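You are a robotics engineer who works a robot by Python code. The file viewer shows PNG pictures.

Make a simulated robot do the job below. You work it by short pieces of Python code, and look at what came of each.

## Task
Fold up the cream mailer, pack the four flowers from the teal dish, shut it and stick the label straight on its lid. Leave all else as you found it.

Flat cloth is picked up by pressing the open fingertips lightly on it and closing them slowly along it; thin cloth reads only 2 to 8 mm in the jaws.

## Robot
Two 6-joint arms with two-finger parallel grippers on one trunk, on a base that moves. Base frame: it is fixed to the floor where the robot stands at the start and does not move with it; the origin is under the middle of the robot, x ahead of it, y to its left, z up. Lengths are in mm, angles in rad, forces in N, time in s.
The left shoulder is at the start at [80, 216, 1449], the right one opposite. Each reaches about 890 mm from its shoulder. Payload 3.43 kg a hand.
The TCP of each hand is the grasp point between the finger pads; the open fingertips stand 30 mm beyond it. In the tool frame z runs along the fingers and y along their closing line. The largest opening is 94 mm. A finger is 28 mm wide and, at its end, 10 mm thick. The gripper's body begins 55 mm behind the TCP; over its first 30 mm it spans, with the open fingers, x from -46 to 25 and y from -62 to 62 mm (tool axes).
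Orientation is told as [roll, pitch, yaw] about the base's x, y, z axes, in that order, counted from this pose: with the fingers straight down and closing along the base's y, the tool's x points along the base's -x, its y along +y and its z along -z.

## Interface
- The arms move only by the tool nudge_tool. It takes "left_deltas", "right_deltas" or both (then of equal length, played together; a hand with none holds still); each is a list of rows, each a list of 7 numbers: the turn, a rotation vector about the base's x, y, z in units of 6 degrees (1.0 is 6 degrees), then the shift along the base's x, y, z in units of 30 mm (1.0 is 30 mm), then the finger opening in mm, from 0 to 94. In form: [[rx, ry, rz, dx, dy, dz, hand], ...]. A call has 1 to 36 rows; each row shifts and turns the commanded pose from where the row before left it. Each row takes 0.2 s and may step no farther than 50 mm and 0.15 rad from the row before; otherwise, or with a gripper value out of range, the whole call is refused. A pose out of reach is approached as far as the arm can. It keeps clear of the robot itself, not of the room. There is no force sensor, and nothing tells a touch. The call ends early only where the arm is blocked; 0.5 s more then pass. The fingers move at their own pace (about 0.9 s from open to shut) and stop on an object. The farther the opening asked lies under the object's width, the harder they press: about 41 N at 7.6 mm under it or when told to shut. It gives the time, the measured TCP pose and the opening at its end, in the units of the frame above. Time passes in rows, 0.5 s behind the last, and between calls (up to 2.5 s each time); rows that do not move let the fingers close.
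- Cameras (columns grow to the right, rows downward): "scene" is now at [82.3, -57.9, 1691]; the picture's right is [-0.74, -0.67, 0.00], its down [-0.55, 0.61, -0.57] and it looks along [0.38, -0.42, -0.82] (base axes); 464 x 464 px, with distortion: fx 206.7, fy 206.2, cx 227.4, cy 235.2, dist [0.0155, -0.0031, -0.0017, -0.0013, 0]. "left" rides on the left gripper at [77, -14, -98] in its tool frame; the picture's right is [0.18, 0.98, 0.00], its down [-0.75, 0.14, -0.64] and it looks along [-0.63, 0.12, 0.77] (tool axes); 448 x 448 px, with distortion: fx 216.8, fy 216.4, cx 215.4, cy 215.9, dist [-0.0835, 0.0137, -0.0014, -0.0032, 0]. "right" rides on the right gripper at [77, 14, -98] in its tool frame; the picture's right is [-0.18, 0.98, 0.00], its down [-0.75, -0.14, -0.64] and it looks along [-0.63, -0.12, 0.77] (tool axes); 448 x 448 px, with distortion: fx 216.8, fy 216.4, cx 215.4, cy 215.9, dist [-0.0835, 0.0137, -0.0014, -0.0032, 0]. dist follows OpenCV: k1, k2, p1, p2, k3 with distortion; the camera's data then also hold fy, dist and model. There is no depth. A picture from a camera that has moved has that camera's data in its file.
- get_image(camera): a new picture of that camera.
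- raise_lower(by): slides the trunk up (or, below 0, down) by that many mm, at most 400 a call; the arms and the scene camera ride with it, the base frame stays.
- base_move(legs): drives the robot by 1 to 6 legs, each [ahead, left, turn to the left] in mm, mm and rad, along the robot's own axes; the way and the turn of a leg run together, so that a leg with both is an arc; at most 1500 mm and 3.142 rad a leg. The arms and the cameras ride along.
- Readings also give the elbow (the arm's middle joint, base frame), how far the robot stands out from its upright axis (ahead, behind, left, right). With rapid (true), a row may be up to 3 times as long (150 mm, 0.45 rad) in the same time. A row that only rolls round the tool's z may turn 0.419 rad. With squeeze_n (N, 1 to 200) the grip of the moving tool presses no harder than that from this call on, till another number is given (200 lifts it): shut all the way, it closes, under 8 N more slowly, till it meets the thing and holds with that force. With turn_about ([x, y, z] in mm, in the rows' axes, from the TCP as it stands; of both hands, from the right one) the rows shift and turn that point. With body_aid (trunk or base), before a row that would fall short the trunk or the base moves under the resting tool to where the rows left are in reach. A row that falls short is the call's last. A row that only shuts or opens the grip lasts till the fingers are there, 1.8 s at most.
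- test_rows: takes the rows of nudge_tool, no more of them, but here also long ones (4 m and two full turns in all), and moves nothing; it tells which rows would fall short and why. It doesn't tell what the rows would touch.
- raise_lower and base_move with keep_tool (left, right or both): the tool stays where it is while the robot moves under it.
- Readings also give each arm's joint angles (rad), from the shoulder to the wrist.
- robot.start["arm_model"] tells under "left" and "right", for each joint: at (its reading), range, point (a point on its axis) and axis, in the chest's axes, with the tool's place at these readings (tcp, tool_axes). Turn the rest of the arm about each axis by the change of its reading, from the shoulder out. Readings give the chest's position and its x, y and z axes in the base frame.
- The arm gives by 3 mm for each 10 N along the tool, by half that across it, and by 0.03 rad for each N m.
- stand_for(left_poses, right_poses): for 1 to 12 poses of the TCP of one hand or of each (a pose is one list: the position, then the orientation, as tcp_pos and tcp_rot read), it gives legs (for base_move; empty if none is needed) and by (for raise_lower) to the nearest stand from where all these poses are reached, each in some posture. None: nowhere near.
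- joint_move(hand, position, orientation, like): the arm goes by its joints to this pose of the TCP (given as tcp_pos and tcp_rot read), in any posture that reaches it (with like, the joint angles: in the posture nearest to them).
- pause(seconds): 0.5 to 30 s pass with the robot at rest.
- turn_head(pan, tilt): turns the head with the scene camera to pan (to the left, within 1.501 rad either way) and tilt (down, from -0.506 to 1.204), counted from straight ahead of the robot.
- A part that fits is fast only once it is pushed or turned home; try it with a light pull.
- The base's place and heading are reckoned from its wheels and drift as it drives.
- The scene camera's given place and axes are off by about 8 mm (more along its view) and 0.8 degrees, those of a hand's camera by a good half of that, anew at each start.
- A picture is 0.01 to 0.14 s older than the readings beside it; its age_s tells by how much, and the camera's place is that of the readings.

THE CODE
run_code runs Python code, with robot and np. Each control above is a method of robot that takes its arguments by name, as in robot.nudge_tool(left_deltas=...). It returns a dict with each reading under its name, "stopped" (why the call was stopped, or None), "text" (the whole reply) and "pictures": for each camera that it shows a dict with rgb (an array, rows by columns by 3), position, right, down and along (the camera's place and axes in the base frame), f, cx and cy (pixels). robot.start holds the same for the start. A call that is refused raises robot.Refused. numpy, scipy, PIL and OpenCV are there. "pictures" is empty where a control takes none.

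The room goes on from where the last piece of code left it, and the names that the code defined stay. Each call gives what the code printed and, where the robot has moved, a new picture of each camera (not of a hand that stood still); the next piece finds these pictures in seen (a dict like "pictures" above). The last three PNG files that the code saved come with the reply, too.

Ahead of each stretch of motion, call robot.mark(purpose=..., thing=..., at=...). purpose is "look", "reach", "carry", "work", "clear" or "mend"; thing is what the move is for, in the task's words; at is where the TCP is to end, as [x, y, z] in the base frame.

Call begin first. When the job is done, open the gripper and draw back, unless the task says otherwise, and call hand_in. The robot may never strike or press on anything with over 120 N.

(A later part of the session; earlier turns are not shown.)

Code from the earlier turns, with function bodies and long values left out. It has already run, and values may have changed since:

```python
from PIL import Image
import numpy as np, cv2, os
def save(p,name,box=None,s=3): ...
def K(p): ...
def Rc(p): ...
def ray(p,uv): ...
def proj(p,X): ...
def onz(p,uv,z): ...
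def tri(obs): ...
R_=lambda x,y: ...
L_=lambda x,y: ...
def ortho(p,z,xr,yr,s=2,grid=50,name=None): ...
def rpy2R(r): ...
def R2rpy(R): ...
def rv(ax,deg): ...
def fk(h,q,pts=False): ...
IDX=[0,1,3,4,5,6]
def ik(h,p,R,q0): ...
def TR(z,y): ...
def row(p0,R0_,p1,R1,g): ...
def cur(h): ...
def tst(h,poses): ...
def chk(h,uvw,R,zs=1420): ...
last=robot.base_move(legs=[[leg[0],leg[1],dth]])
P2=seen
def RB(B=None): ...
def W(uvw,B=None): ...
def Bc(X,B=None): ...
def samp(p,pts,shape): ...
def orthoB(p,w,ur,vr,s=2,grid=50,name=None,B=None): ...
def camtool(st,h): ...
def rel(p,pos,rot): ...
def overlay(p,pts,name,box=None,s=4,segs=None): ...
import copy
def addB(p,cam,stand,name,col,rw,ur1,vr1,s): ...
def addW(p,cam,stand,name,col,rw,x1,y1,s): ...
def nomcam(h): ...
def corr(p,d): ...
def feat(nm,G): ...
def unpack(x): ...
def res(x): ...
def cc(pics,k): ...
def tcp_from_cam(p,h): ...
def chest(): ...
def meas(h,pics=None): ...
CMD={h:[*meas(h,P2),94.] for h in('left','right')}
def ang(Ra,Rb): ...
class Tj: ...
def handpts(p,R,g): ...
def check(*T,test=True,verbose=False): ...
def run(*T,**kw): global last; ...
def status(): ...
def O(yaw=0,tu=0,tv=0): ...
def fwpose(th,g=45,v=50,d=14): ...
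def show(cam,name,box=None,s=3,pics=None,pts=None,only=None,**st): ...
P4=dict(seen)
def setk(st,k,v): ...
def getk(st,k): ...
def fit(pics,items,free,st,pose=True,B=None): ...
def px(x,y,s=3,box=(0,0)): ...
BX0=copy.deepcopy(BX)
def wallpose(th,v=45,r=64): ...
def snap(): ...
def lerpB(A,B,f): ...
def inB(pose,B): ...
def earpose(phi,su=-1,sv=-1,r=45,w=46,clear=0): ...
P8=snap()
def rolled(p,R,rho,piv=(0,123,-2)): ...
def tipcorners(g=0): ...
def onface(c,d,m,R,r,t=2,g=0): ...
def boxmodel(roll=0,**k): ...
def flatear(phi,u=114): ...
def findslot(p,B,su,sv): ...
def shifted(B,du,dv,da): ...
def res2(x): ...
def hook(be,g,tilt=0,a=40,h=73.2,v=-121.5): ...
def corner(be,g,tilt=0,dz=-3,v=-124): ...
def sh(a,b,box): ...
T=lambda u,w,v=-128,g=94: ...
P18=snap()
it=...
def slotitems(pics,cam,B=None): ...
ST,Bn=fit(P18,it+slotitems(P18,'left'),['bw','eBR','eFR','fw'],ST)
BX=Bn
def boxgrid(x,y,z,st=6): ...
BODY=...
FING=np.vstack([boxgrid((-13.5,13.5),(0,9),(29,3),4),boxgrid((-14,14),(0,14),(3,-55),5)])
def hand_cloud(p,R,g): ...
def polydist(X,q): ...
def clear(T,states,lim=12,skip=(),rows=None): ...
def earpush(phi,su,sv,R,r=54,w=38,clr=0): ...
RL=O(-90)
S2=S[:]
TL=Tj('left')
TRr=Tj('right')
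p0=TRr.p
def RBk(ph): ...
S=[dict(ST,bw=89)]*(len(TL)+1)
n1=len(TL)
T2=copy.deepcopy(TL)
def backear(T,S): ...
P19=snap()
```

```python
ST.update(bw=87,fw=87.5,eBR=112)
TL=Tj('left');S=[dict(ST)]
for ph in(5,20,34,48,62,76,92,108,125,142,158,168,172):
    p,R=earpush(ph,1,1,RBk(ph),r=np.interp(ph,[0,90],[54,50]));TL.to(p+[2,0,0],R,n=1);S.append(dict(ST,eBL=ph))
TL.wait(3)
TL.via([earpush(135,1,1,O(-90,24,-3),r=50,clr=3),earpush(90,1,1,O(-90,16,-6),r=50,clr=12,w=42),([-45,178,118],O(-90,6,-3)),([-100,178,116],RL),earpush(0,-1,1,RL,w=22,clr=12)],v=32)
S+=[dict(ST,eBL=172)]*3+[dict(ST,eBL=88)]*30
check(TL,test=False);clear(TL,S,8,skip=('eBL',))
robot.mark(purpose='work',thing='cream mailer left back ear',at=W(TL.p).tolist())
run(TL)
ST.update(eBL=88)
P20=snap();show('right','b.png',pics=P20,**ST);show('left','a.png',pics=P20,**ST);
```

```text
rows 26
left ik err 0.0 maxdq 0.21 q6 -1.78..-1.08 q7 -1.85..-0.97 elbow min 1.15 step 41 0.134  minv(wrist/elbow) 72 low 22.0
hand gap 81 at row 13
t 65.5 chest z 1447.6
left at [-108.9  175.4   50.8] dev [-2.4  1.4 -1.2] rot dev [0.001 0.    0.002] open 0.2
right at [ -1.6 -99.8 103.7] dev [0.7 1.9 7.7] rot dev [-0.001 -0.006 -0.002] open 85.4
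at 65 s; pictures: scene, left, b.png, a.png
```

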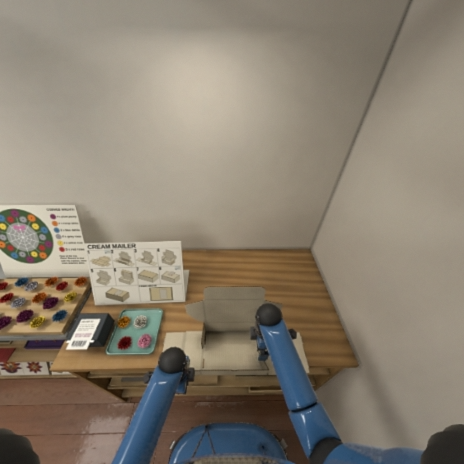

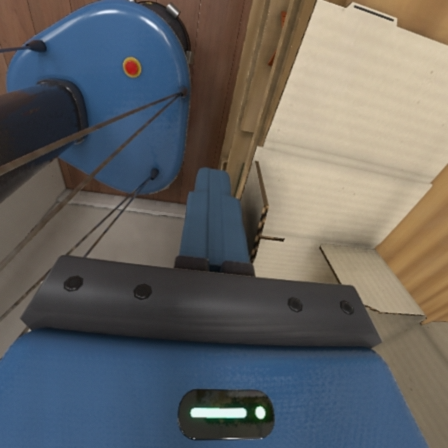

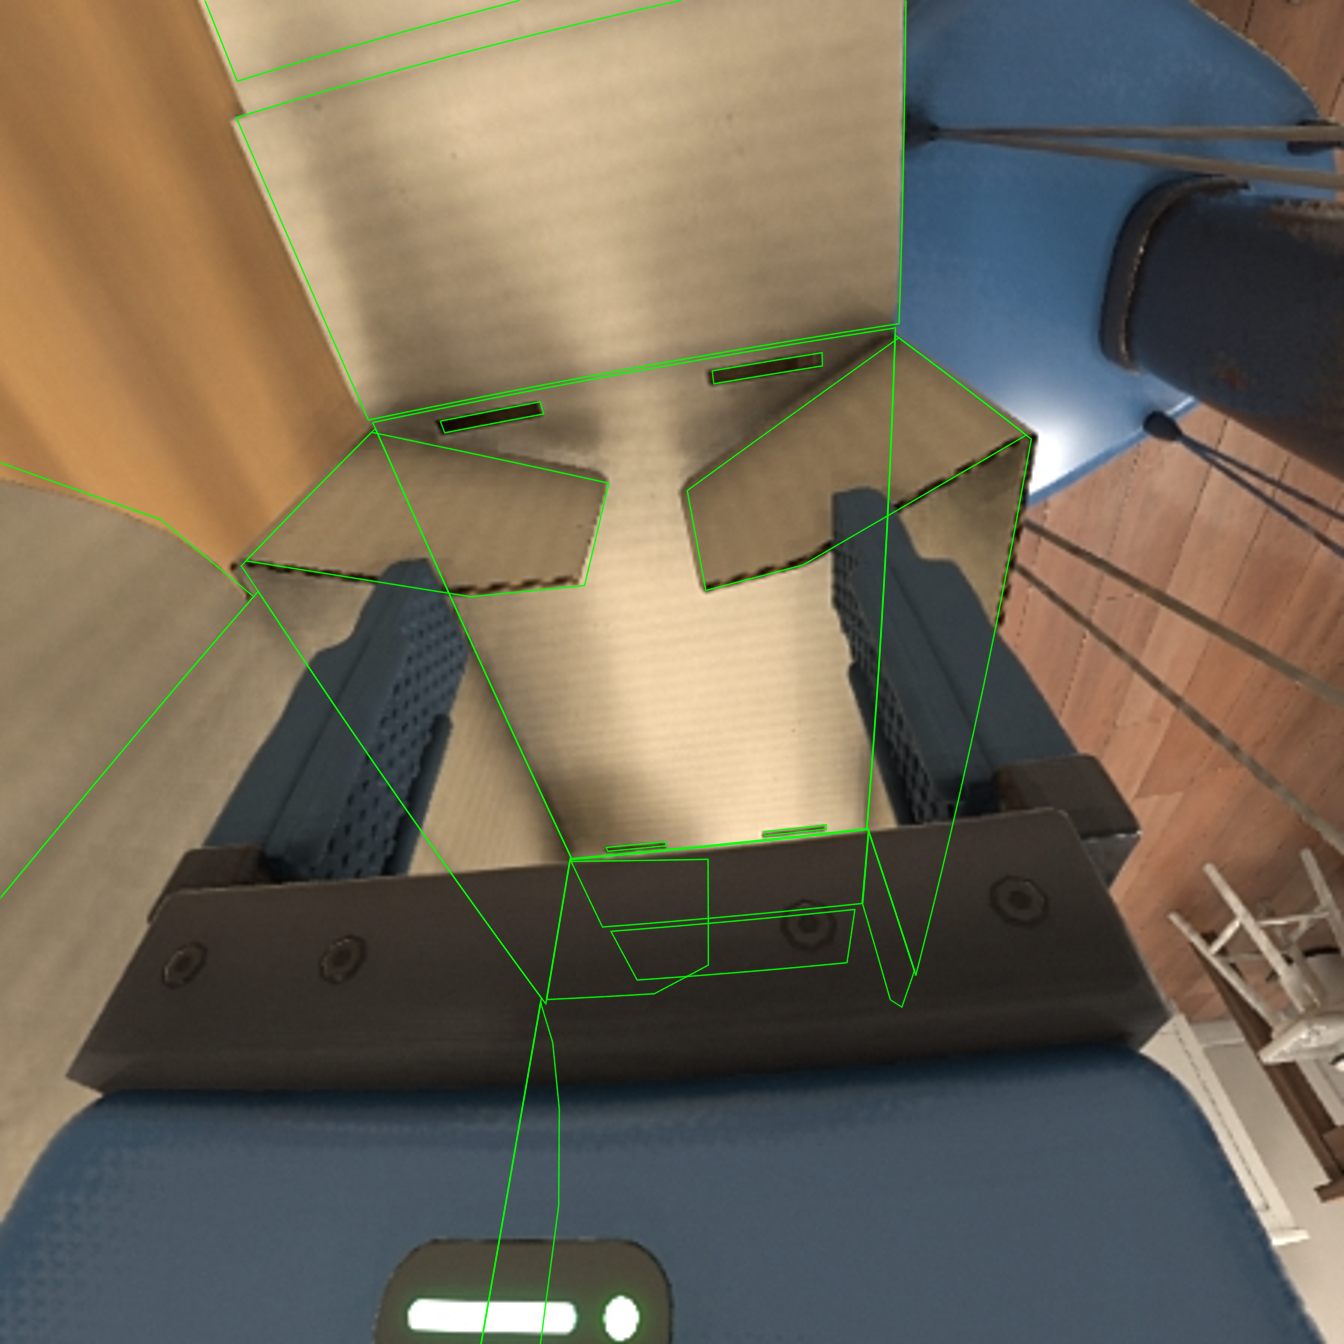

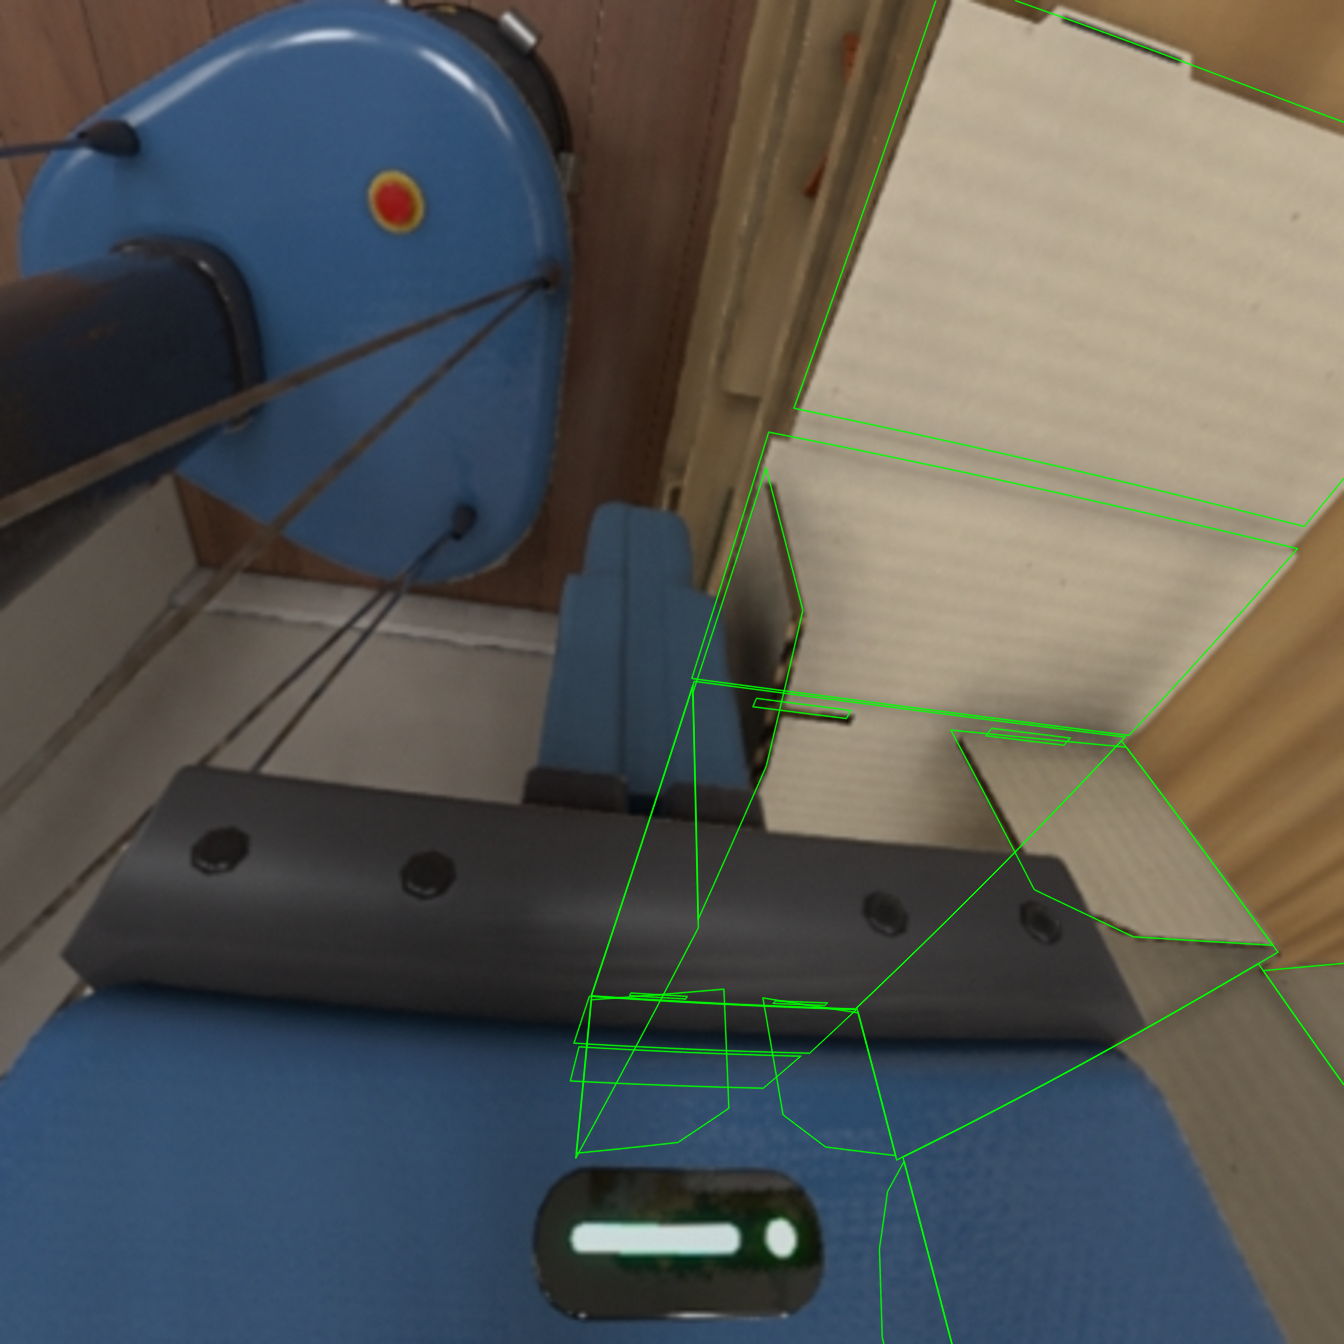

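```python
def chain(sg_,ga):
    e=lambda d:np.array([np.cos(np.radians(d)),np.sin(np.radians(d))])
    A=np.array([123.,0]);B=A+78.5*e(sg_);C=B+6.5*e(sg_+ga/2);return A,B,C,e(sg_),e(sg_+ga)
def V3(u,vw,sv): return np.array([u,sv*vw[0],vw[1]])
FT=np.vstack([boxgrid((-13.5,13.5),(0,9),(28.5,3),2),boxgrid((-14,14),(0,14),(3,-30),3)])
FT=FT[(FT[:,2]<24.5)|(FT[:,1]<5)|(np.hypot(FT[:,1]-4.5,FT[:,2]-24)<4.8)]
def rollpose(sv,sg_,ga,lam,tau,g,s=42,uq=0):
    "inner finger against the inner wall's outer face (or front edge)"
    A,B,C,eo,ei=chain(sg_,ga);m=V3(0,[ei[1],-ei[0]],sv);d=V3(0,ei,sv);c=V3(-75,C,sv)
    R=O(0,tau,-sv*lam)
    F=np.vstack([(FT+[0,g/2,0])*[1,-sv,1]]+([(FT+[0,g/2,0])*[1,sv,1]] if g<5 else []))@R.T
    q=R@np.array([-13.5,-sv*(g/2+6),12.]);p=c+s*d+[uq,0,0]-q
    X=F+p;sel=(X[:,0]>-76)&((X-c)@d<76)&((X-c)@d>0);h=(X[sel]-c)@m;p=p+m*(2-h.min())
    tip=p+R@np.array([0,-sv*(g/2+3),28.5]);p=p+d*(s-(tip-c)@d)*np.clip((sg_+ga-60)/60,0,1)
    return p,R,g
def outertip(sv,pose):
    p,R,g=pose;t=p+R@np.array([0,sv*g/2,28.5]);return np.array([t[0],sv*t[1],t[2]])
KEY=[(0,0,0,40,0,42,0),(8,4,6,40,0,42,0),(18,9,13,40,0,42,0),(28,14,20,39,0,42,0),(38,21,27,38,0,42,0),(47,28,34,36,0,42,0),(55,35,40,33,0,42,2),
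(63,43,44,27,16,42,6),(71,52,45,21,32,42,11),(78,62,43,15,46,42,16),(84,73,38,10,56,42,21)]
for k in KEY:
    ps=rollpose(1,*k);print(k[:2],ps[0].round(1),outertip(1,ps).round(1))
def twopose(sv,sg_,ga,lam,u,s=42,tau=0):
    "inner tip on the inner wall, outer pad on the outer wall"
    A,B,C,eo,ei=chain(sg_,ga);mo=np.array([eo[1],-eo[0]]);mi=np.array([ei[1],-ei[0]]);R=O(0,tau,-sv*lam)
    def at(g):
        F=((FT+[0,g/2,0])*[1,-sv,1])@R.T;h=F@V3(0,mi,sv);k=F[h<h.min()+.3].mean(0);k[0]=30*R[0,2]
        return V3(u,C+s*ei+2*mi,sv)-k
    def gap(g): return (outertip(sv,(at(g),R,g))[1:]-A)@mo-2
    from scipy.optimize import brentq
    g=brentq(gap,0,120);return at(g),R,g
for k in [(87,82,30,-36,42,6),(88,92,22,-32,42,3),(88,103,14,-28),(88,114,7,-26),(88,126,1,-25),(88,138,0,-25),(88,150,0,-25,40),(88.5,162,0,-25,34),(89,172,0,-25,28)]:
    ps=twopose(1,*k);print(k[:2],ps[0].round(1),round(ps[2],1),outertip(1,ps).round(1))
TL=Tj('left');S=[dict(ST)]
for ph in(8,28,48,68,88,108,128,146,161,169,172):
    p,R=earpush(ph,-1,1,RL,r=52,w=22);TL.to(p+[-2,0,0],R,n=1);S.append(dict(ST,eFL=ph))
TL.wait(3)
p0,Rs,_=rollpose(1,*KEY[0])
TL.via([earpush(130,-1,1,O(-82),r=50,w=24,clr=3),earpush(86,-1,1,O(-68,3),r=48,w=26,clr=12),([-85,225,62],O(-35,20)),(p0+[-30,0,18],O(-8,36)),(p0+[-14,0,-5],Rs,None,15)],v=35,w=.14)
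S+=[dict(ST,eFL=172)]*3+[dict(ST,eFL=88)]*30
check(TL);clear(TL,S,8,skip=('eFL',))
```

```text
(0, 0) [-93.1 256.   -1.9] [-74.7 256.  -23.7]
(8, 4) [-93.1 254.9  17.5] [-74.7 252.6  -4.3]
(18, 9) [-93.1 249.   41.2] [-74.7 244.1  19.9]
(28, 14) [-93.  238.   63.8] [-75.1 230.4  43. ]
(38, 21) [-93.  221.   84.9] [-75.5 210.8  64.9]
(47, 28) [-93.  207.2 104.4] [-76.2 194.3  85.3]
(55, 35) [-90.9 190.9 119.8] [-75.3 175.5 101.5]
(63, 43) [-86.5 177.1 125.4] [-73.5 165.2 101.5]
(71, 52) [-80.9 160.6 123.5] [-70.7 153.1  93.4]
(78, 62) [-75.1 145.4 115.4] [-67.8 143.5  79.6]
(84, 73) [-69.4 132.8 107.4] [-64.4 137.6  68.1]
(87, 82) [-39.1 119.9 106. ] 52.7 [-36.2 128.6  68.3]
(88, 92) [-33.6 114.  102.4] 51.6 [-32.1 127.3  66.3]
(88, 103) [-28.  110.1  98.3] 49.5 [-28.  127.3  64.6]
(88, 114) [-26.  107.4  93.7] 46.8 [-26.  127.2  62.6]
(88, 126) [-25.  106.1  87.9] 43.0 [-25.  127.1  59. ]
(88, 138) [-25.  108.   80.7] 37.7 [-25.  126.8  52.2]
(88, 150) [-25.  111.6  76. ] 30.0 [-25.  126.7  47.5]
(88.5, 162) [-25.  115.8  76.8] 20.8 [-25.  126.3  48.3]
(89, 172) [-25.  118.7  80.2] 14.4 [-25.  125.9  51.7]
rows 28
left ik err 0.0 maxdq 0.15 q6 -1.62..-0.45 q7 -1.35..-0.53 elbow min 1.69 step 38 0.135  minv(wrist/elbow) 71 low -38.8
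hand gap 80 at row 11
left hand would fall short: row 26, 27 (row 26: the arm would meet the robot's body; short by 5.0 mm and 0.035 rad; another posture of the arm reaches the last pose; with body_aid the robot looks for a place from which the rows are in reach)
at 65 s; pictures: scene
```

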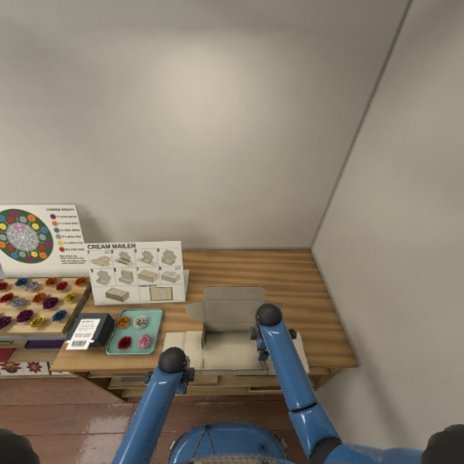

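```python
KEY=[(0,0,12,38,70,42,0),(8,4,16,38,70,42,0),(18,9,22,38,70,42,0),(28,14,28,37,70,42,0),(38,21,34,36,70,42,0),(47,28,40,34,70,42,0),(55,35,46,31,70,42,2),
(63,43,49,26,70,42,6),(71,52,50,20,70,42,11),(78,62,46,14,66,42,16),(84,73,39,10,60,42,21)]
for k in KEY:
    ps=rollpose(1,*k);print(k[:2],ps[0].round(1),outertip(1,ps).round(1),hand_cloud(*ps)[0][:,0].max().round())
TL=Tj('left');S=[dict(ST)]
for ph in(8,28,48,68,88,108,128,146,161,169,172):
    p,R=earpush(ph,-1,1,RL,r=52,w=22);TL.to(p+[-2,0,0],R,n=1);S.append(dict(ST,eFL=ph))
TL.wait(3)
p0,Rs,_=rollpose(1,*KEY[0])
TL.via([earpush(130,-1,1,O(-82),r=50,w=24,clr=3),earpush(86,-1,1,O(-68,3),r=48,w=26,clr=12),([-75,240,65],O(-38,18,-4),70),(p0+[-30,0,20],O(-8,34,-10)),(p0+[-13,0,-5],Rs,None,15)],v=35,w=.14)
S+=[dict(ST,eFL=172)]*3+[dict(ST,eFL=88)]*30
check(TL);clear(TL,S,8,skip=('eFL',))
TWO=[(87,82,31,-38,42,6),(88,92,23,-33,42,3),(88,103,15,-29),(88,114,8,-26),(88,126,1,-25),(88,138,0,-25),(88,150,0,-25,40),(88.5,162,0,-25,34),(89,172,0,-25,28)]
T2=copy.deepcopy(TL);T2.L=T2.L[-1:];S2=[dict(ST,eFL=88)]
for k in KEY: T2.to(*rollpose(1,*k),n=1);S2.append(dict(ST,eFL=88,sL=(k[0],k[1]/2,k[1]/2)))
for k in TWO: T2.to(*twopose(1,*k),n=1);S2.append(dict(ST,eFL=88,sL=(k[0],k[1]/2,k[1]/2)))
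clear(T2,S2,10);check(T2,test=False)
```

```text
(0, 0) [-93.  290.3 -10.4] [-75.5 319.9 -39.7] -65.0
(8, 4) [-93.  288.7   6.9] [-75.5 316.2 -24.3] -65.0
(18, 9) [-93.  281.6  27.5] [-75.5 305.6  -6.4] -65.0
(28, 14) [-93. 269.  47.] [-75.9 289.3  10.5] -65.0
(38, 21) [-93.  250.7  64.8] [-76.2 266.8  26.1] -65.0
(47, 28) [-92.9 235.4  81.3] [-77.  247.1  40.7] -65.0
(55, 35) [-90.8 216.6  93.7] [-76.1 223.3  51.6] -64.0
(63, 43) [-86.4 195.6 103.2] [-73.9 199.2  60. ] -62.0
(71, 52) [-80.8 173.1 106.2] [-71.  175.1  62.1] -58.0
(78, 62) [-75.  152.5 106.4] [-68.1 155.6  63.4] -55.0
(84, 73) [-69.4 134.4 105.5] [-64.4 140.1  64.8] -51.0
rows 29
left ik err 0.0 maxdq 0.16 q6 -1.62..-0.89 q7 -1.35..-0.78 elbow min 1.64 step 37 0.131  minv(wrist/elbow) 71 low -56.3
hand gap 80 at row 11
left hand would fall short: row 24, 25, 26, 27, 28, 29 (row 24: the arm would meet the robot's body; short by 13.0 mm and 0.07 rad; no clear posture reaches the last pose from here; it does with the base 100.0 mm ahead and 0.0 to the left; it does with the tool turned by [0.087, 0.506, -0.105] rad about the base axes; with body_aid the robot looks for a place from which the rows are in reach)
1 [-93. 290. -10.] f-iL 2
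2 [-93. 289.   7.] f-iL 2
3 [-93. 282.  27.] f-iL 2
4 [-93. 269.  47.] f-iL 2
5 [-93. 251.  65.] f-iL 2
6 [-93. 235.  81.] f-iL 0
7 [-91. 217.  94.] f-iL 0
8 [-86. 196. 103.] f-iL 0
9 [-81. 173. 106.] f-iL 1
10 [-75. 153. 106.] f-iL 2
11 [-69. 134. 105.] f-oL 9, f-iL 2
12 [-41. 120. 105.] f-eFL 6, f-oL 1, f-iL 1
13 [-35. 114. 102.] f-eFL 5, f-oL 2, f-iL 1
14 [-29. 111.  98.] f-eFL 5, f-oL 2, f-iL 2
15 [-26. 108.  93.] f-eFL 5, f-oL 2, f-iL 2
16 [-25. 106.  88.] f-eFL 5, f-oL 2, f-iL 2
17 [-25. 108.  81.] f-eFL 4, f-oL 1, f-iL 2
18 [-25. 112.  76.] f-eFL 4, f-oL 1, f-iL 2
19 [-25. 116.  77.] f-eFL 4, f-oL 1, f-iL 2
20 [-25. 119.  80.] f-eFL 3, f-oL 2, f-iL 2
rows 20
left ik err 0.0 maxdq 1.02 q6 -1.72..-0.87 q7 -1.11..0.39 elbow min 1.64 step 32 0.156  minv(wrist/elbow) 108 low -56.3
hand gap 101 at row 16
at 65 s; pictures: scene
```

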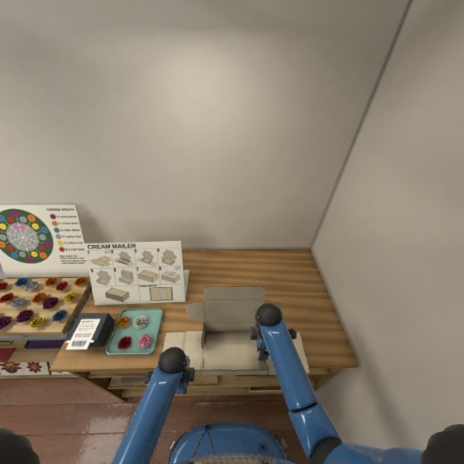

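```python
def tstB(h,poses):
    T=Tj(h)
    for x in poses: T.add(*x)
    return robot.test_rows(**{h+'_deltas':T.rows()})['text']
for lam,tau in[(0,36),(-10,36),(30,22),(40,22),(45,26),(50,26),(55,24),(45,18)]:
    p,R,g=rollpose(1,0,0,lam,tau,70)
    cp,cR=chest();q,e=ik('left',cR.T@(W(p+[-13,0,-5])-cp),cR.T@RB()@R,last['left_joint angles']);PP=fk('left',q,True)[2]
    print(lam,tau,p.round(),q[IDX].round(2),PP[3].round(),tstB('left',[([-75,240,65],O(-38,10,-lam/2),70),(p+[-22,0,20],R,g),(p+[-13,0,-5],R,g),(p,R,g)])[:110])
```

```text
0 36 [-93. 291.  -1.] [ 0.51 -0.56  1.73  0.49 -0.67 -0.82] [ -61.  137. -327.] left hand would fall short: row 2, 3, 4 (row 2: the arm would meet the robot's body; short by 34.0 mm and 0.33
-10 36 [-93. 290.   5.] [ 0.26 -0.59  1.75  0.04 -0.52 -0.35] [ -86.  172. -321.] left hand would fall short: row 2, 3 (row 2: the arm would meet the robot's body; short by 7.0 mm and 0.07 rad
30 22 [-92. 289. -21.] [ 0.79 -0.3   1.5   0.65 -1.34 -0.89] [  29.  164. -357.] left hand would fall short: row 2, 3, 4 (row 2: the arm would meet the robot's body; short by 64.0 mm and 0.57
40 22 [-92. 285. -27.] [ 0.86 -0.22  1.35  0.74 -1.46 -0.95] [  52.  183. -362.] left hand would fall short: row 2, 3, 4 (row 2: the arm would meet the robot's body; short by 71.0 mm and 0.64
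45 26 [-92. 282. -30.] [ 0.93 -0.2   1.26  0.82 -1.48 -1.01] [  58.  187. -362.] left hand would fall short: row 2, 3, 4 (row 2: the arm would meet the robot's body; short by 77.0 mm and 0.73
50 26 [-92. 280. -33.] [ 0.95 -0.15  1.16  0.86 -1.52 -1.02] [  69.  201. -364.] left hand would fall short: row 2, 3, 4 (row 2: the arm would meet the robot's body; short by 78.0 mm and 0.75
55 24 [-92. 278. -35.] [ 0.95 -0.09  1.04  0.87 -1.58 -1.03] [  82.  219. -364.] left hand would fall short: row 2, 3, 4 (row 2: the arm would meet the robot's body; short by 74.0 mm and 0.73
45 18 [-92. 284. -30.] [ 0.86 -0.15  1.25  0.73 -1.54 -0.93] [  68.  202. -364.] left hand would fall short: row 2, 3, 4 (row 2: the arm would meet the robot's body; short by 67.0 mm and 0.61
at 65 s; pictures: scene
```

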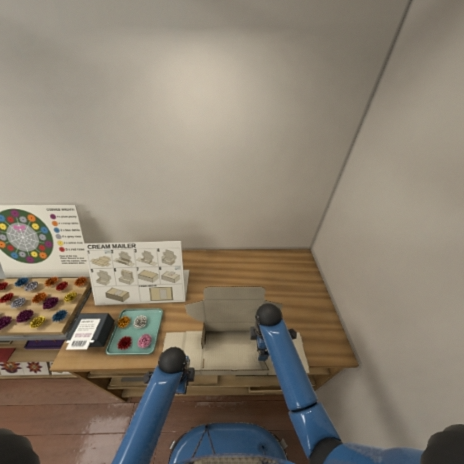

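```python
import re
def probe(h,p,R,via=None):
    t=tstB(h,(via or [])+[(p,R,50)]);cp,cR=chest();q,e=ik(h,cR.T@(W(p)-cp),cR.T@RB()@R,last[h+'_joint angles']);PP=fk(h,q,True)[2]
    m=re.search(r'short by ([\d.]+)',t)
    return ('ok' if not m else 'SHORT '+m.group(1)+(' body' if 'body' in t else '')),q[IDX].round(2),PP[3].round(),PP[5].round(),round(e,1)
for v in(250,300,380,450):
    for u in(0,-80,-160,-220):
        print(u,v,*probe('left',[u,v,-20],O(-30),[([-40,v,60],O(-60),50)]))
```

```text
0 250 ok [ 0.04 -0.04  1.41 -0.   -1.38 -0.57] [ 104.  217. -363.] [ 408.  230. -460.] 0.0
-80 250 ok [ 0.06 -0.25  1.62 -0.   -1.37 -0.59] [  25.  213. -360.] [ 328.  230. -460.] 0.0
-160 250 ok [ 0.09 -0.46  1.76 -0.   -1.31 -0.62] [ -47.  204. -341.] [ 248.  231. -460.] 0.0
-220 250 ok [ 0.14 -0.61  1.84 -0.   -1.23 -0.68] [ -95.  190. -318.] [ 188.  231. -460.] 0.0
0 300 ok [ 0.19 -0.02  1.4  -0.   -1.38 -0.72] [ 110.  222. -363.] [ 408.  280. -460.] 0.0
-80 300 ok [ 0.25 -0.23  1.6  -0.   -1.37 -0.79] [  34.  204. -361.] [ 328.  280. -460.] 0.0
-160 300 ok [ 0.37 -0.43  1.75 -0.   -1.32 -0.9 ] [ -30.  173. -345.] [ 248.  281. -460.] 0.0
-220 300 SHORT 73.0 body [ 0.54 -0.57  1.82 -0.   -1.25 -1.08] [ -60.  131. -326.] [ 188.  281. -460.] 0.0
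0 380 ok [ 0.41  0.05  1.31 -0.   -1.37 -0.94] [ 131.  238. -360.] [ 409.  360. -460.] 0.0
-80 380 ok [ 0.53 -0.15  1.53 -0.   -1.38 -1.06] [  65.  207. -364.] [ 329.  360. -460.] 0.0
-160 380 SHORT 38.0 body [ 0.71 -0.32  1.67 -0.   -1.35 -1.24] [  20.  164. -355.] [ 249.  361. -460.] 0.0
-220 380 SHORT 106.0 body [ 0.93 -0.43  1.75 -0.   -1.32 -1.46] [  10.  123. -345.] [ 189.  361. -460.] 0.0
0 450 ok [ 0.58  0.15  1.19 -0.   -1.34 -1.11] [ 157.  266. -352.] [ 410.  430. -460.] 0.0
-80 450 ok [ 0.71 -0.03  1.41 -0.   -1.38 -1.24] [  98.  232. -363.] [ 330.  430. -460.] 0.0
-160 450 ok [ 0.9  -0.19  1.56 -0.   -1.38 -1.43] [  61.  192. -363.] [ 250.  431. -460.] 0.0
-220 450 SHORT 47.0 body [ 1.1  -0.27  1.64 -0.   -1.37 -1.63] [  52.  161. -359.] [ 190.  431. -460.] 0.0
at 65 s; pictures: scene
```

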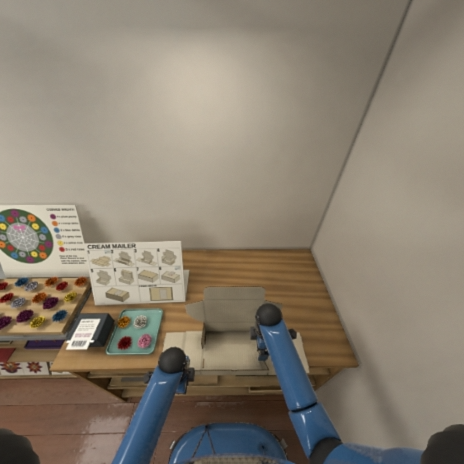

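```python
def rollpose(sv,sg_,ga,lam,tau,g,u,s=43):
    A,B,C,eo,ei=chain(sg_,ga);m=V3(0,[ei[1],-ei[0]],sv);d=V3(0,ei,sv);c=V3(0,C,sv)
    R=O(0,tau,-sv*lam);F=((FT+[0,g/2,0])*[1,-sv,1])@R.T
    al=np.radians(max(0,90-lam-sg_-ga));st=75.7-(75.7-s)*np.cos(al)
    tip=R@np.array([0,-sv*(g/2+7),28.]);p=c+st*d-tip;p[0]=u-tip[0]
    X=F+p;sel=(X[:,0]>-75)&((X-c)@d<75.7)&((X-c)@d>0)
    for it_ in range(40):
        if sel.any(): break
    p=p+m*(2-((X[sel]-c)@m).min())
    return p,R,g
KEY=[(0,0,30,6,0,-67),(8,5,35,6,0,-67),(17,10,41,6,0,-67),(26,15,46,6,0,-66),(36,22,49,6,18,-62),(46,29,51,6,36,-58),(55,36,53,6,54,-54),
(63,44,54,6,72,-50),(71,53,54,6,78,-47),(78,63,49,6,72,-44),(84,73,41,6,63,-41)]
TWO=[(87,82,33,-38,42,5),(88,92,25,-34,42,3),(88,103,17,-30),(88,114,9,-27),(88,126,2,-25),(88,138,0,-25),(88,150,0,-25,40),(88.5,162,0,-25,34),(89,172,0,-25,28)]
for k in KEY:
    ps=rollpose(1,*k);F,Bd=hand_cloud(*ps);print(k[:2],ps[0].round(1),outertip(1,ps).round(1),'finger umax %.0f'%F[:,0].max(),'body low over table %.0f'%Bd[Bd[:,0]>-52][:,2].min())
TL=Tj('left');S=[dict(ST)]
for ph in(8,28,48,68,88,108,128,146,161,169,172):
    p,R=earpush(ph,-1,1,RL,r=52,w=22);TL.to(p+[-2,0,0],R,n=1);S.append(dict(ST,eFL=ph))
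TL.wait(3)
p0,Rs,_=rollpose(1,*KEY[0])
TL.via([earpush(130,-1,1,O(-82),r=50,w=24,clr=3),earpush(86,-1,1,O(-68,0,-3),r=48,w=26,clr=12),([-55,255,62],O(-35,2,-14)),([-72,322,38],O(-6,5,-26)),(p0+[0,12,-3],Rs,None,18)],v=35,w=.14)
S+=[dict(ST,eFL=172)]*3+[dict(ST,eFL=88)]*30
check(TL);clear(TL,S,8,skip=('eFL',))
T2=copy.deepcopy(TL);T2.L=T2.L[-1:];S2=[dict(ST,eFL=88)]
for k in KEY: T2.to(*rollpose(1,*k),n=1);S2.append(dict(ST,eFL=88,sL=(k[0],k[1]/2,k[1]/2)))
for k in TWO: T2.to(*twopose(1,*k),n=1);S2.append(dict(ST,eFL=88,sL=(k[0],k[1]/2,k[1]/2)))
clear(T2,S2,10,skip=('iL','oL'));check(T2,test=False)
print(tstB('left',[TL.L[-8],TL.L[-4]]+T2.L))
print('table edge',[Bc(onz(cc(P20,'left'),px(*q),BX['o'][2]-2)).round(1) for q in[(1010,5),(1050,0)]], Bc(W([-138,280,0],BX0)))
```

```text
(0, 0) [-69.9 287.3 -23.2] [-66.9 273.2 -47.7] finger umax -53 body low over table -4
(8, 5) [-69.9 286.3  10.5] [-66.9 270.  -12.7] finger umax -53 body low over table 22
(17, 10) [-69.9 277.9  43.1] [-66.9 259.3  21.7] finger umax -53 body low over table 46
(26, 15) [-68.9 263.4  72.5] [-65.9 243.   52.8] finger umax -52 body low over table 68
(36, 22) [-64.9 247.9  91.9] [-61.9 232.4  66.5] finger umax -48 body low over table 82
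(46, 29) [-60.9 231.4 101.2] [-57.9 220.7  69.3] finger umax -44 body low over table 89
(55, 36) [-56.9 214.  103.2] [-53.9 207.6  64.5] finger umax -40 body low over table 87
(63, 44) [-52.9 197.3 100. ] [-49.9 195.5  54.2] finger umax -36 body low over table 82
(71, 53) [-49.9 176.4  97.6] [-46.9 176.4  49.4] finger umax -33 body low over table 80
(78, 63) [-46.9 156.2  99.7] [-43.9 158.4  54. ] finger umax -30 body low over table 89
(84, 73) [-43.9 138.  101.7] [-40.9 143.2  59.7] finger umax -27 body low over table 102
rows 30
left ik err 0.0 maxdq 0.11 q6 -1.71..-1.51 q7 -1.35..-0.68 elbow min 1.37 step 37 0.134  minv(wrist/elbow) 71 low -58.3
hand gap 80 at row 11
every row is in reach
12 [-41. 121. 103.] f-eFL 6
13 [-36. 115. 100.] f-eFL 5
14 [-30. 112.  97.] f-eFL 5
15 [-27. 108.  93.] f-eFL 5
16 [-25. 107.  88.] f-eFL 5
17 [-25. 108.  81.] f-eFL 4
18 [-25. 112.  76.] f-eFL 4
19 [-25. 116.  77.] f-eFL 4
20 [-25. 119.  80.] f-eFL 3
rows 20
left ik err 0.0 maxdq 0.88 q6 -1.88..-1.50 q7 -0.68..0.39 elbow min 1.37 step 34 0.149  minv(wrist/elbow) 108 low -58.3
hand gap 103 at row 16
every row is in reach
table edge [array([-60. , 283.3,  -2. ]), array([-53.5, 285.6,  -2. ])] [-51.104 277.833   0.   ]
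at 65 s; pictures: scene
```

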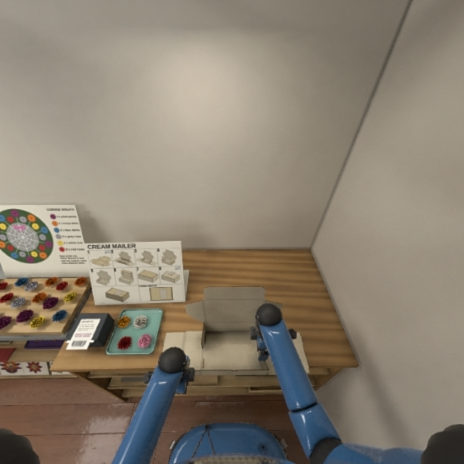

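```python
zt=BX['o'][2]-2
E=np.array([Bc(onz(cc(Pp,c),uv,zt)) for Pp,c,uv in[(P8,'left',px(527,5)),(P8,'left',px(490,700)),(P4,'left',px(412,20)),(P4,'left',px(420,540)),(P2,'left',(368,73)),(P2,'left',(440,106)),(P8,'right',px(20,283)),(P8,'right',px(600,103)),(P8,'right',px(1100,12))]]);print(E.round(1))
KEY[0]=(0,0,25,9,0,-70);KEY[1]=(8,5,32,8,0,-70);KEY[2]=(17,10,39,7,0,-70);KEY[3]=(26,15,45,6,0,-68)
p0,Rs,_=rollpose(1,*KEY[0])
for d in([0,0,0],[0,12,-2]):
    F,Bd=hand_cloud(p0+d,Rs,0);print(p0.round(1),F[F[:,2]<0][:,0].max(),Bd[Bd[:,0]>-56][:,2].min())
TL=Tj('left');S=[dict(ST)]
for ph in(8,28,48,68,88,108,128,146,161,169,172):
    p,R=earpush(ph,-1,1,RL,r=52,w=22);TL.to(p+[-2,0,0],R,n=1);S.append(dict(ST,eFL=ph))
TL.wait(3)
TL.via([earpush(130,-1,1,O(-82),r=50,w=24,clr=3),earpush(86,-1,1,O(-68,0,-3),r=48,w=26,clr=12),([-60,255,64],O(-35,4,-12)),([-77,322,38],O(-6,8,-22)),(p0+[0,12,-2],Rs,None,18)],v=35,w=.14)
S+=[dict(ST,eFL=172)]*3+[dict(ST,eFL=88)]*30
check(TL);clear(TL,S,8,skip=('eFL',))
for x in TL.L[-7:]:
    F,Bd=hand_cloud(*x);X=np.vstack([F,Bd]);print(x[0].round(),X[X[:,0]>-54][:,2].min().round(),X[X[:,0]>-20][:,2].min().round() if (X[:,0]>-20).any() else '')
```

```text
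[[ -52.7  134.2   -2. ]
 [ -50.6  -49.7   -2. ]
 [ -52.4  135.8   -2. ]
 [ -52.3   13.3   -2. ]
 [ -51.3  195.9   -2. ]
 [ -45.2  320.    -2. ]
 [ -48.7 -276.8   -2. ]
 [ -52.3 -149.9   -2. ]
 [ -52.3  -62.4   -2. ]]
[-74.4 287.9 -26. ] -56.5097729369254 1.7082151660743392
[-74.4 287.9 -26. ] -56.5097729369254 -0.2917848339256608
rows 30
left ik err 0.0 maxdq 0.12 q6 -1.64..-1.42 q7 -1.35..-0.67 elbow min 1.45 step 37 0.134  minv(wrist/elbow) 71 low -61.1
hand gap 80 at row 11
every row is in reach
[-72. 300.  55.] 28.0 99.0
[-76. 316.  47.] 83.0 
[-77. 322.  38.] 70.0 
[-77. 322.  26.] 57.0 
[-77. 319.  11.] 42.0 
[-76. 312.  -8.] 22.0 
[-74. 300. -28.] -0.0
at 65 s; pictures: scene
```

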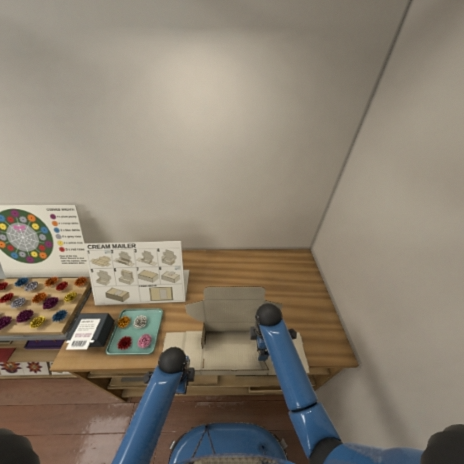

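```python
def rollpose(sv,sg_,ga,lam,tau,g,u,s=43):
    A,B,C,eo,ei=chain(sg_,ga);m=V3(0,[ei[1],-ei[0]],sv);d=V3(0,ei,sv);c=V3(0,C,sv)
    R=O(0,tau,-sv*lam);F=((FT+[0,g/2,0])*[1,-sv,1])@R.T
    tip=R@np.array([0,-sv*(g/2+7),28.])
    p=c+75.7*d-R@np.array([0,-sv*(g/2+14),-4.]) if lam+sg_+ga<85 else c+s*d-tip
    p[0]=u-tip[0];X=F+p;sel=(X[:,0]>-75)&((X-c)@d<77)&((X-c)@d>0)
    return p+m*(2-((X[sel]-c)@m).min()),R,g
KEY[0]=(0,0,28,8,0,-70);KEY[1]=(8,5,34,7,0,-70);KEY[2]=(17,10,40,6,0,-70)
for k in KEY[:5]:
    ps=rollpose(1,*k);F,Bd=hand_cloud(*ps);print(k[:2],ps[0].round(1),outertip(1,ps).round(1),'finger umax %.0f'%F[:,0].max(),'body low over table %.0f'%Bd[Bd[:,0]>-54][:,2].min())
p0,Rs,_=rollpose(1,*KEY[0])
TL.L=TL.L[:15]
TL.via([earpush(130,-1,1,O(-82),r=50,w=24,clr=3),earpush(86,-1,1,O(-68,0,-3),r=48,w=26,clr=12),([-60,255,64],O(-35,4,-12)),([-77,320,38],O(-6,8,-24)),(p0+[0,12,-2],Rs,None,18)],v=35,w=.14)
check(TL);clear(TL,S,8,skip=('eFL',))
robot.mark(purpose='work',thing='cream mailer left front ear',at=W(TL.p).tolist())
run(TL)
ST.update(eFL=88)
P21=snap();show('left','a.png',pics=P21,**ST);show('scene','c.png',(130,250,330,400),6,pics=P21,**ST);
```

```text
(0, 0) [-73.9 294.2 -14.4] [-69.9 281.  -39.3] finger umax -56 body low over table 9
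(8, 5) [-73.4 290.8  15.6] [-69.9 275.   -7.9] finger umax -56 body low over table 29
(17, 10) [-72.9 280.7  45.8] [-69.9 262.5  24. ] finger umax -56 body low over table 50
(26, 15) [-70.9 263.5  72.4] [-67.9 243.5  52.3] finger umax -54 body low over table 69
(36, 22) [-64.9 247.9  91.9] [-61.9 232.4  66.5] finger umax -48 body low over table 82
rows 29
left ik err 0.0 maxdq 0.12 q6 -1.65..-1.50 q7 -1.35..-0.68 elbow min 1.45 step 38 0.137  minv(wrist/elbow) 71 low -49.0
hand gap 80 at row 11
every row is in reach
t 71.6 chest z 1447.6
left at [-74.9 307.7 -16.6] dev [-1.   1.5 -0.2] rot dev [-0.001  0.     0.002] open 0.2
right at [ -1.6 -99.7 103.7] dev [0.6 2.  7.7] rot dev [-0.001 -0.006 -0.   ] open 85.4
at 72 s; pictures: scene, left, a.png, c.png
```

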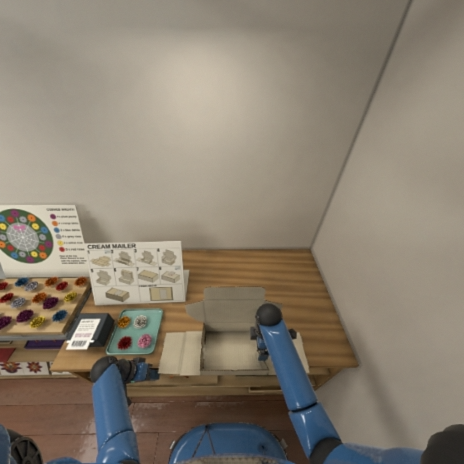

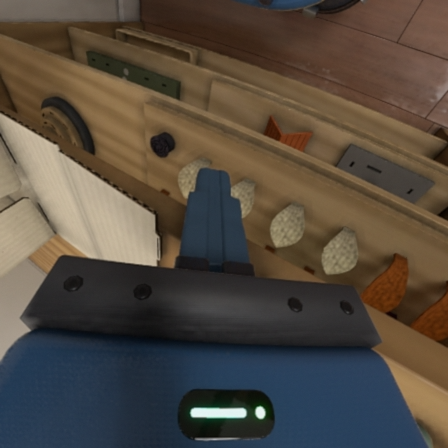

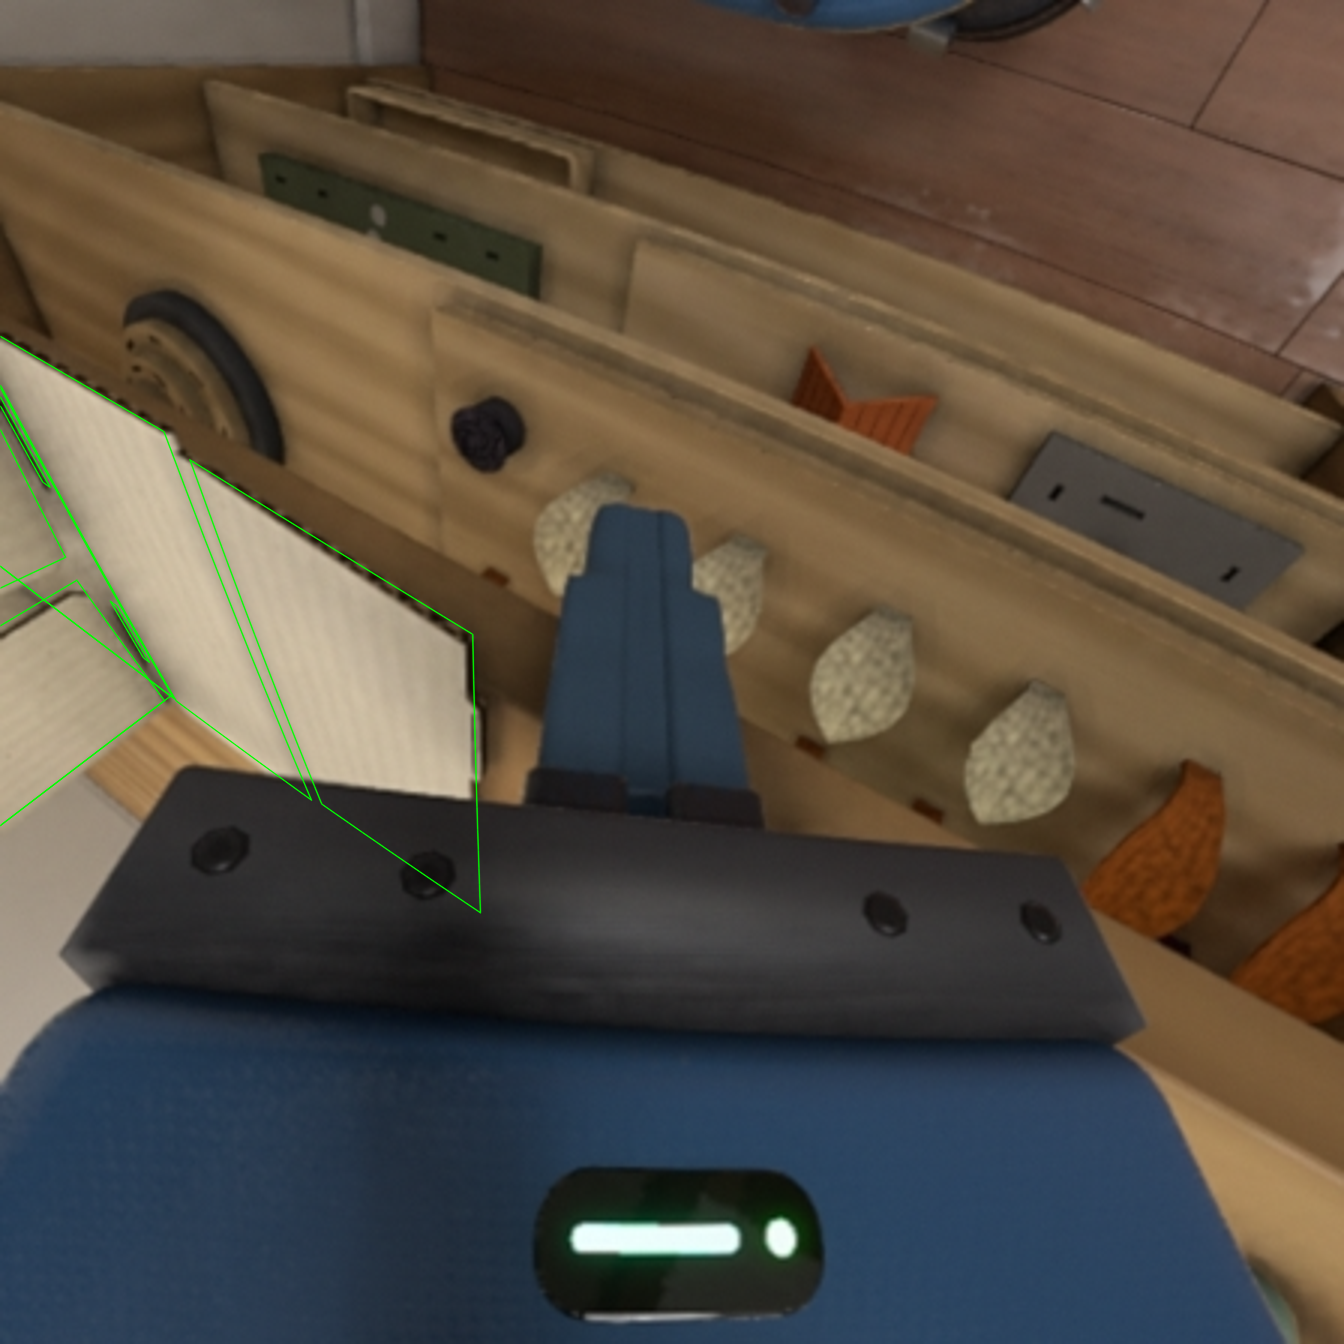

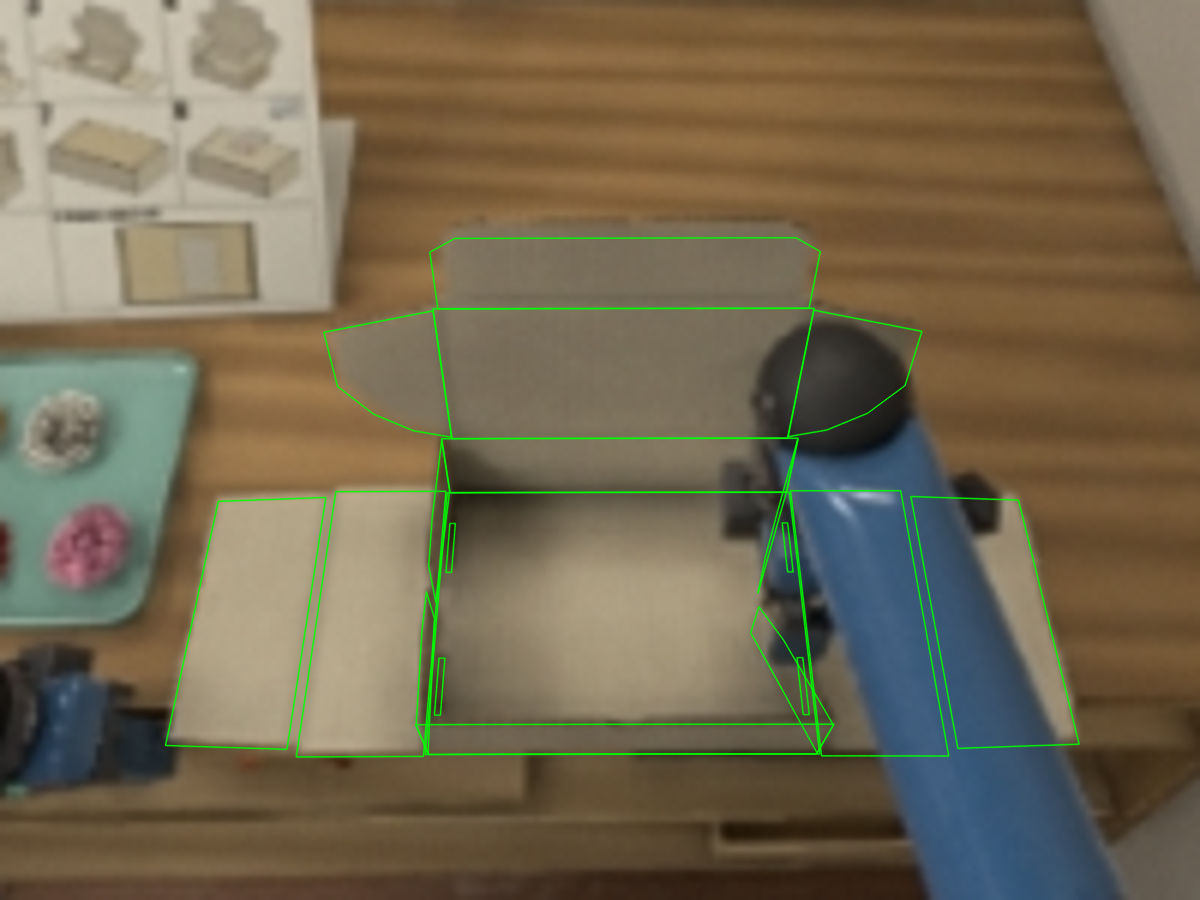

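```python
a=show('left',None,(0,95,110,280),6,pics=P21,only=('eFL','eBL','base'),**ST)
b=np.array(Image.fromarray(P21['left']['rgb']).crop((0,95,110,280)).resize((660,1110),Image.BICUBIC))
Image.fromarray(np.hstack([a,b])).save('a.png')
im=P21['scene']['rgb'][315:380,185:235].astype(float);im=np.clip((im-70)*2.2,0,255).astype(np.uint8)
Image.fromarray(im).resize((750,975),Image.BICUBIC).save('b.png')
```

```text
at 72 s; pictures: a.png, b.png
```

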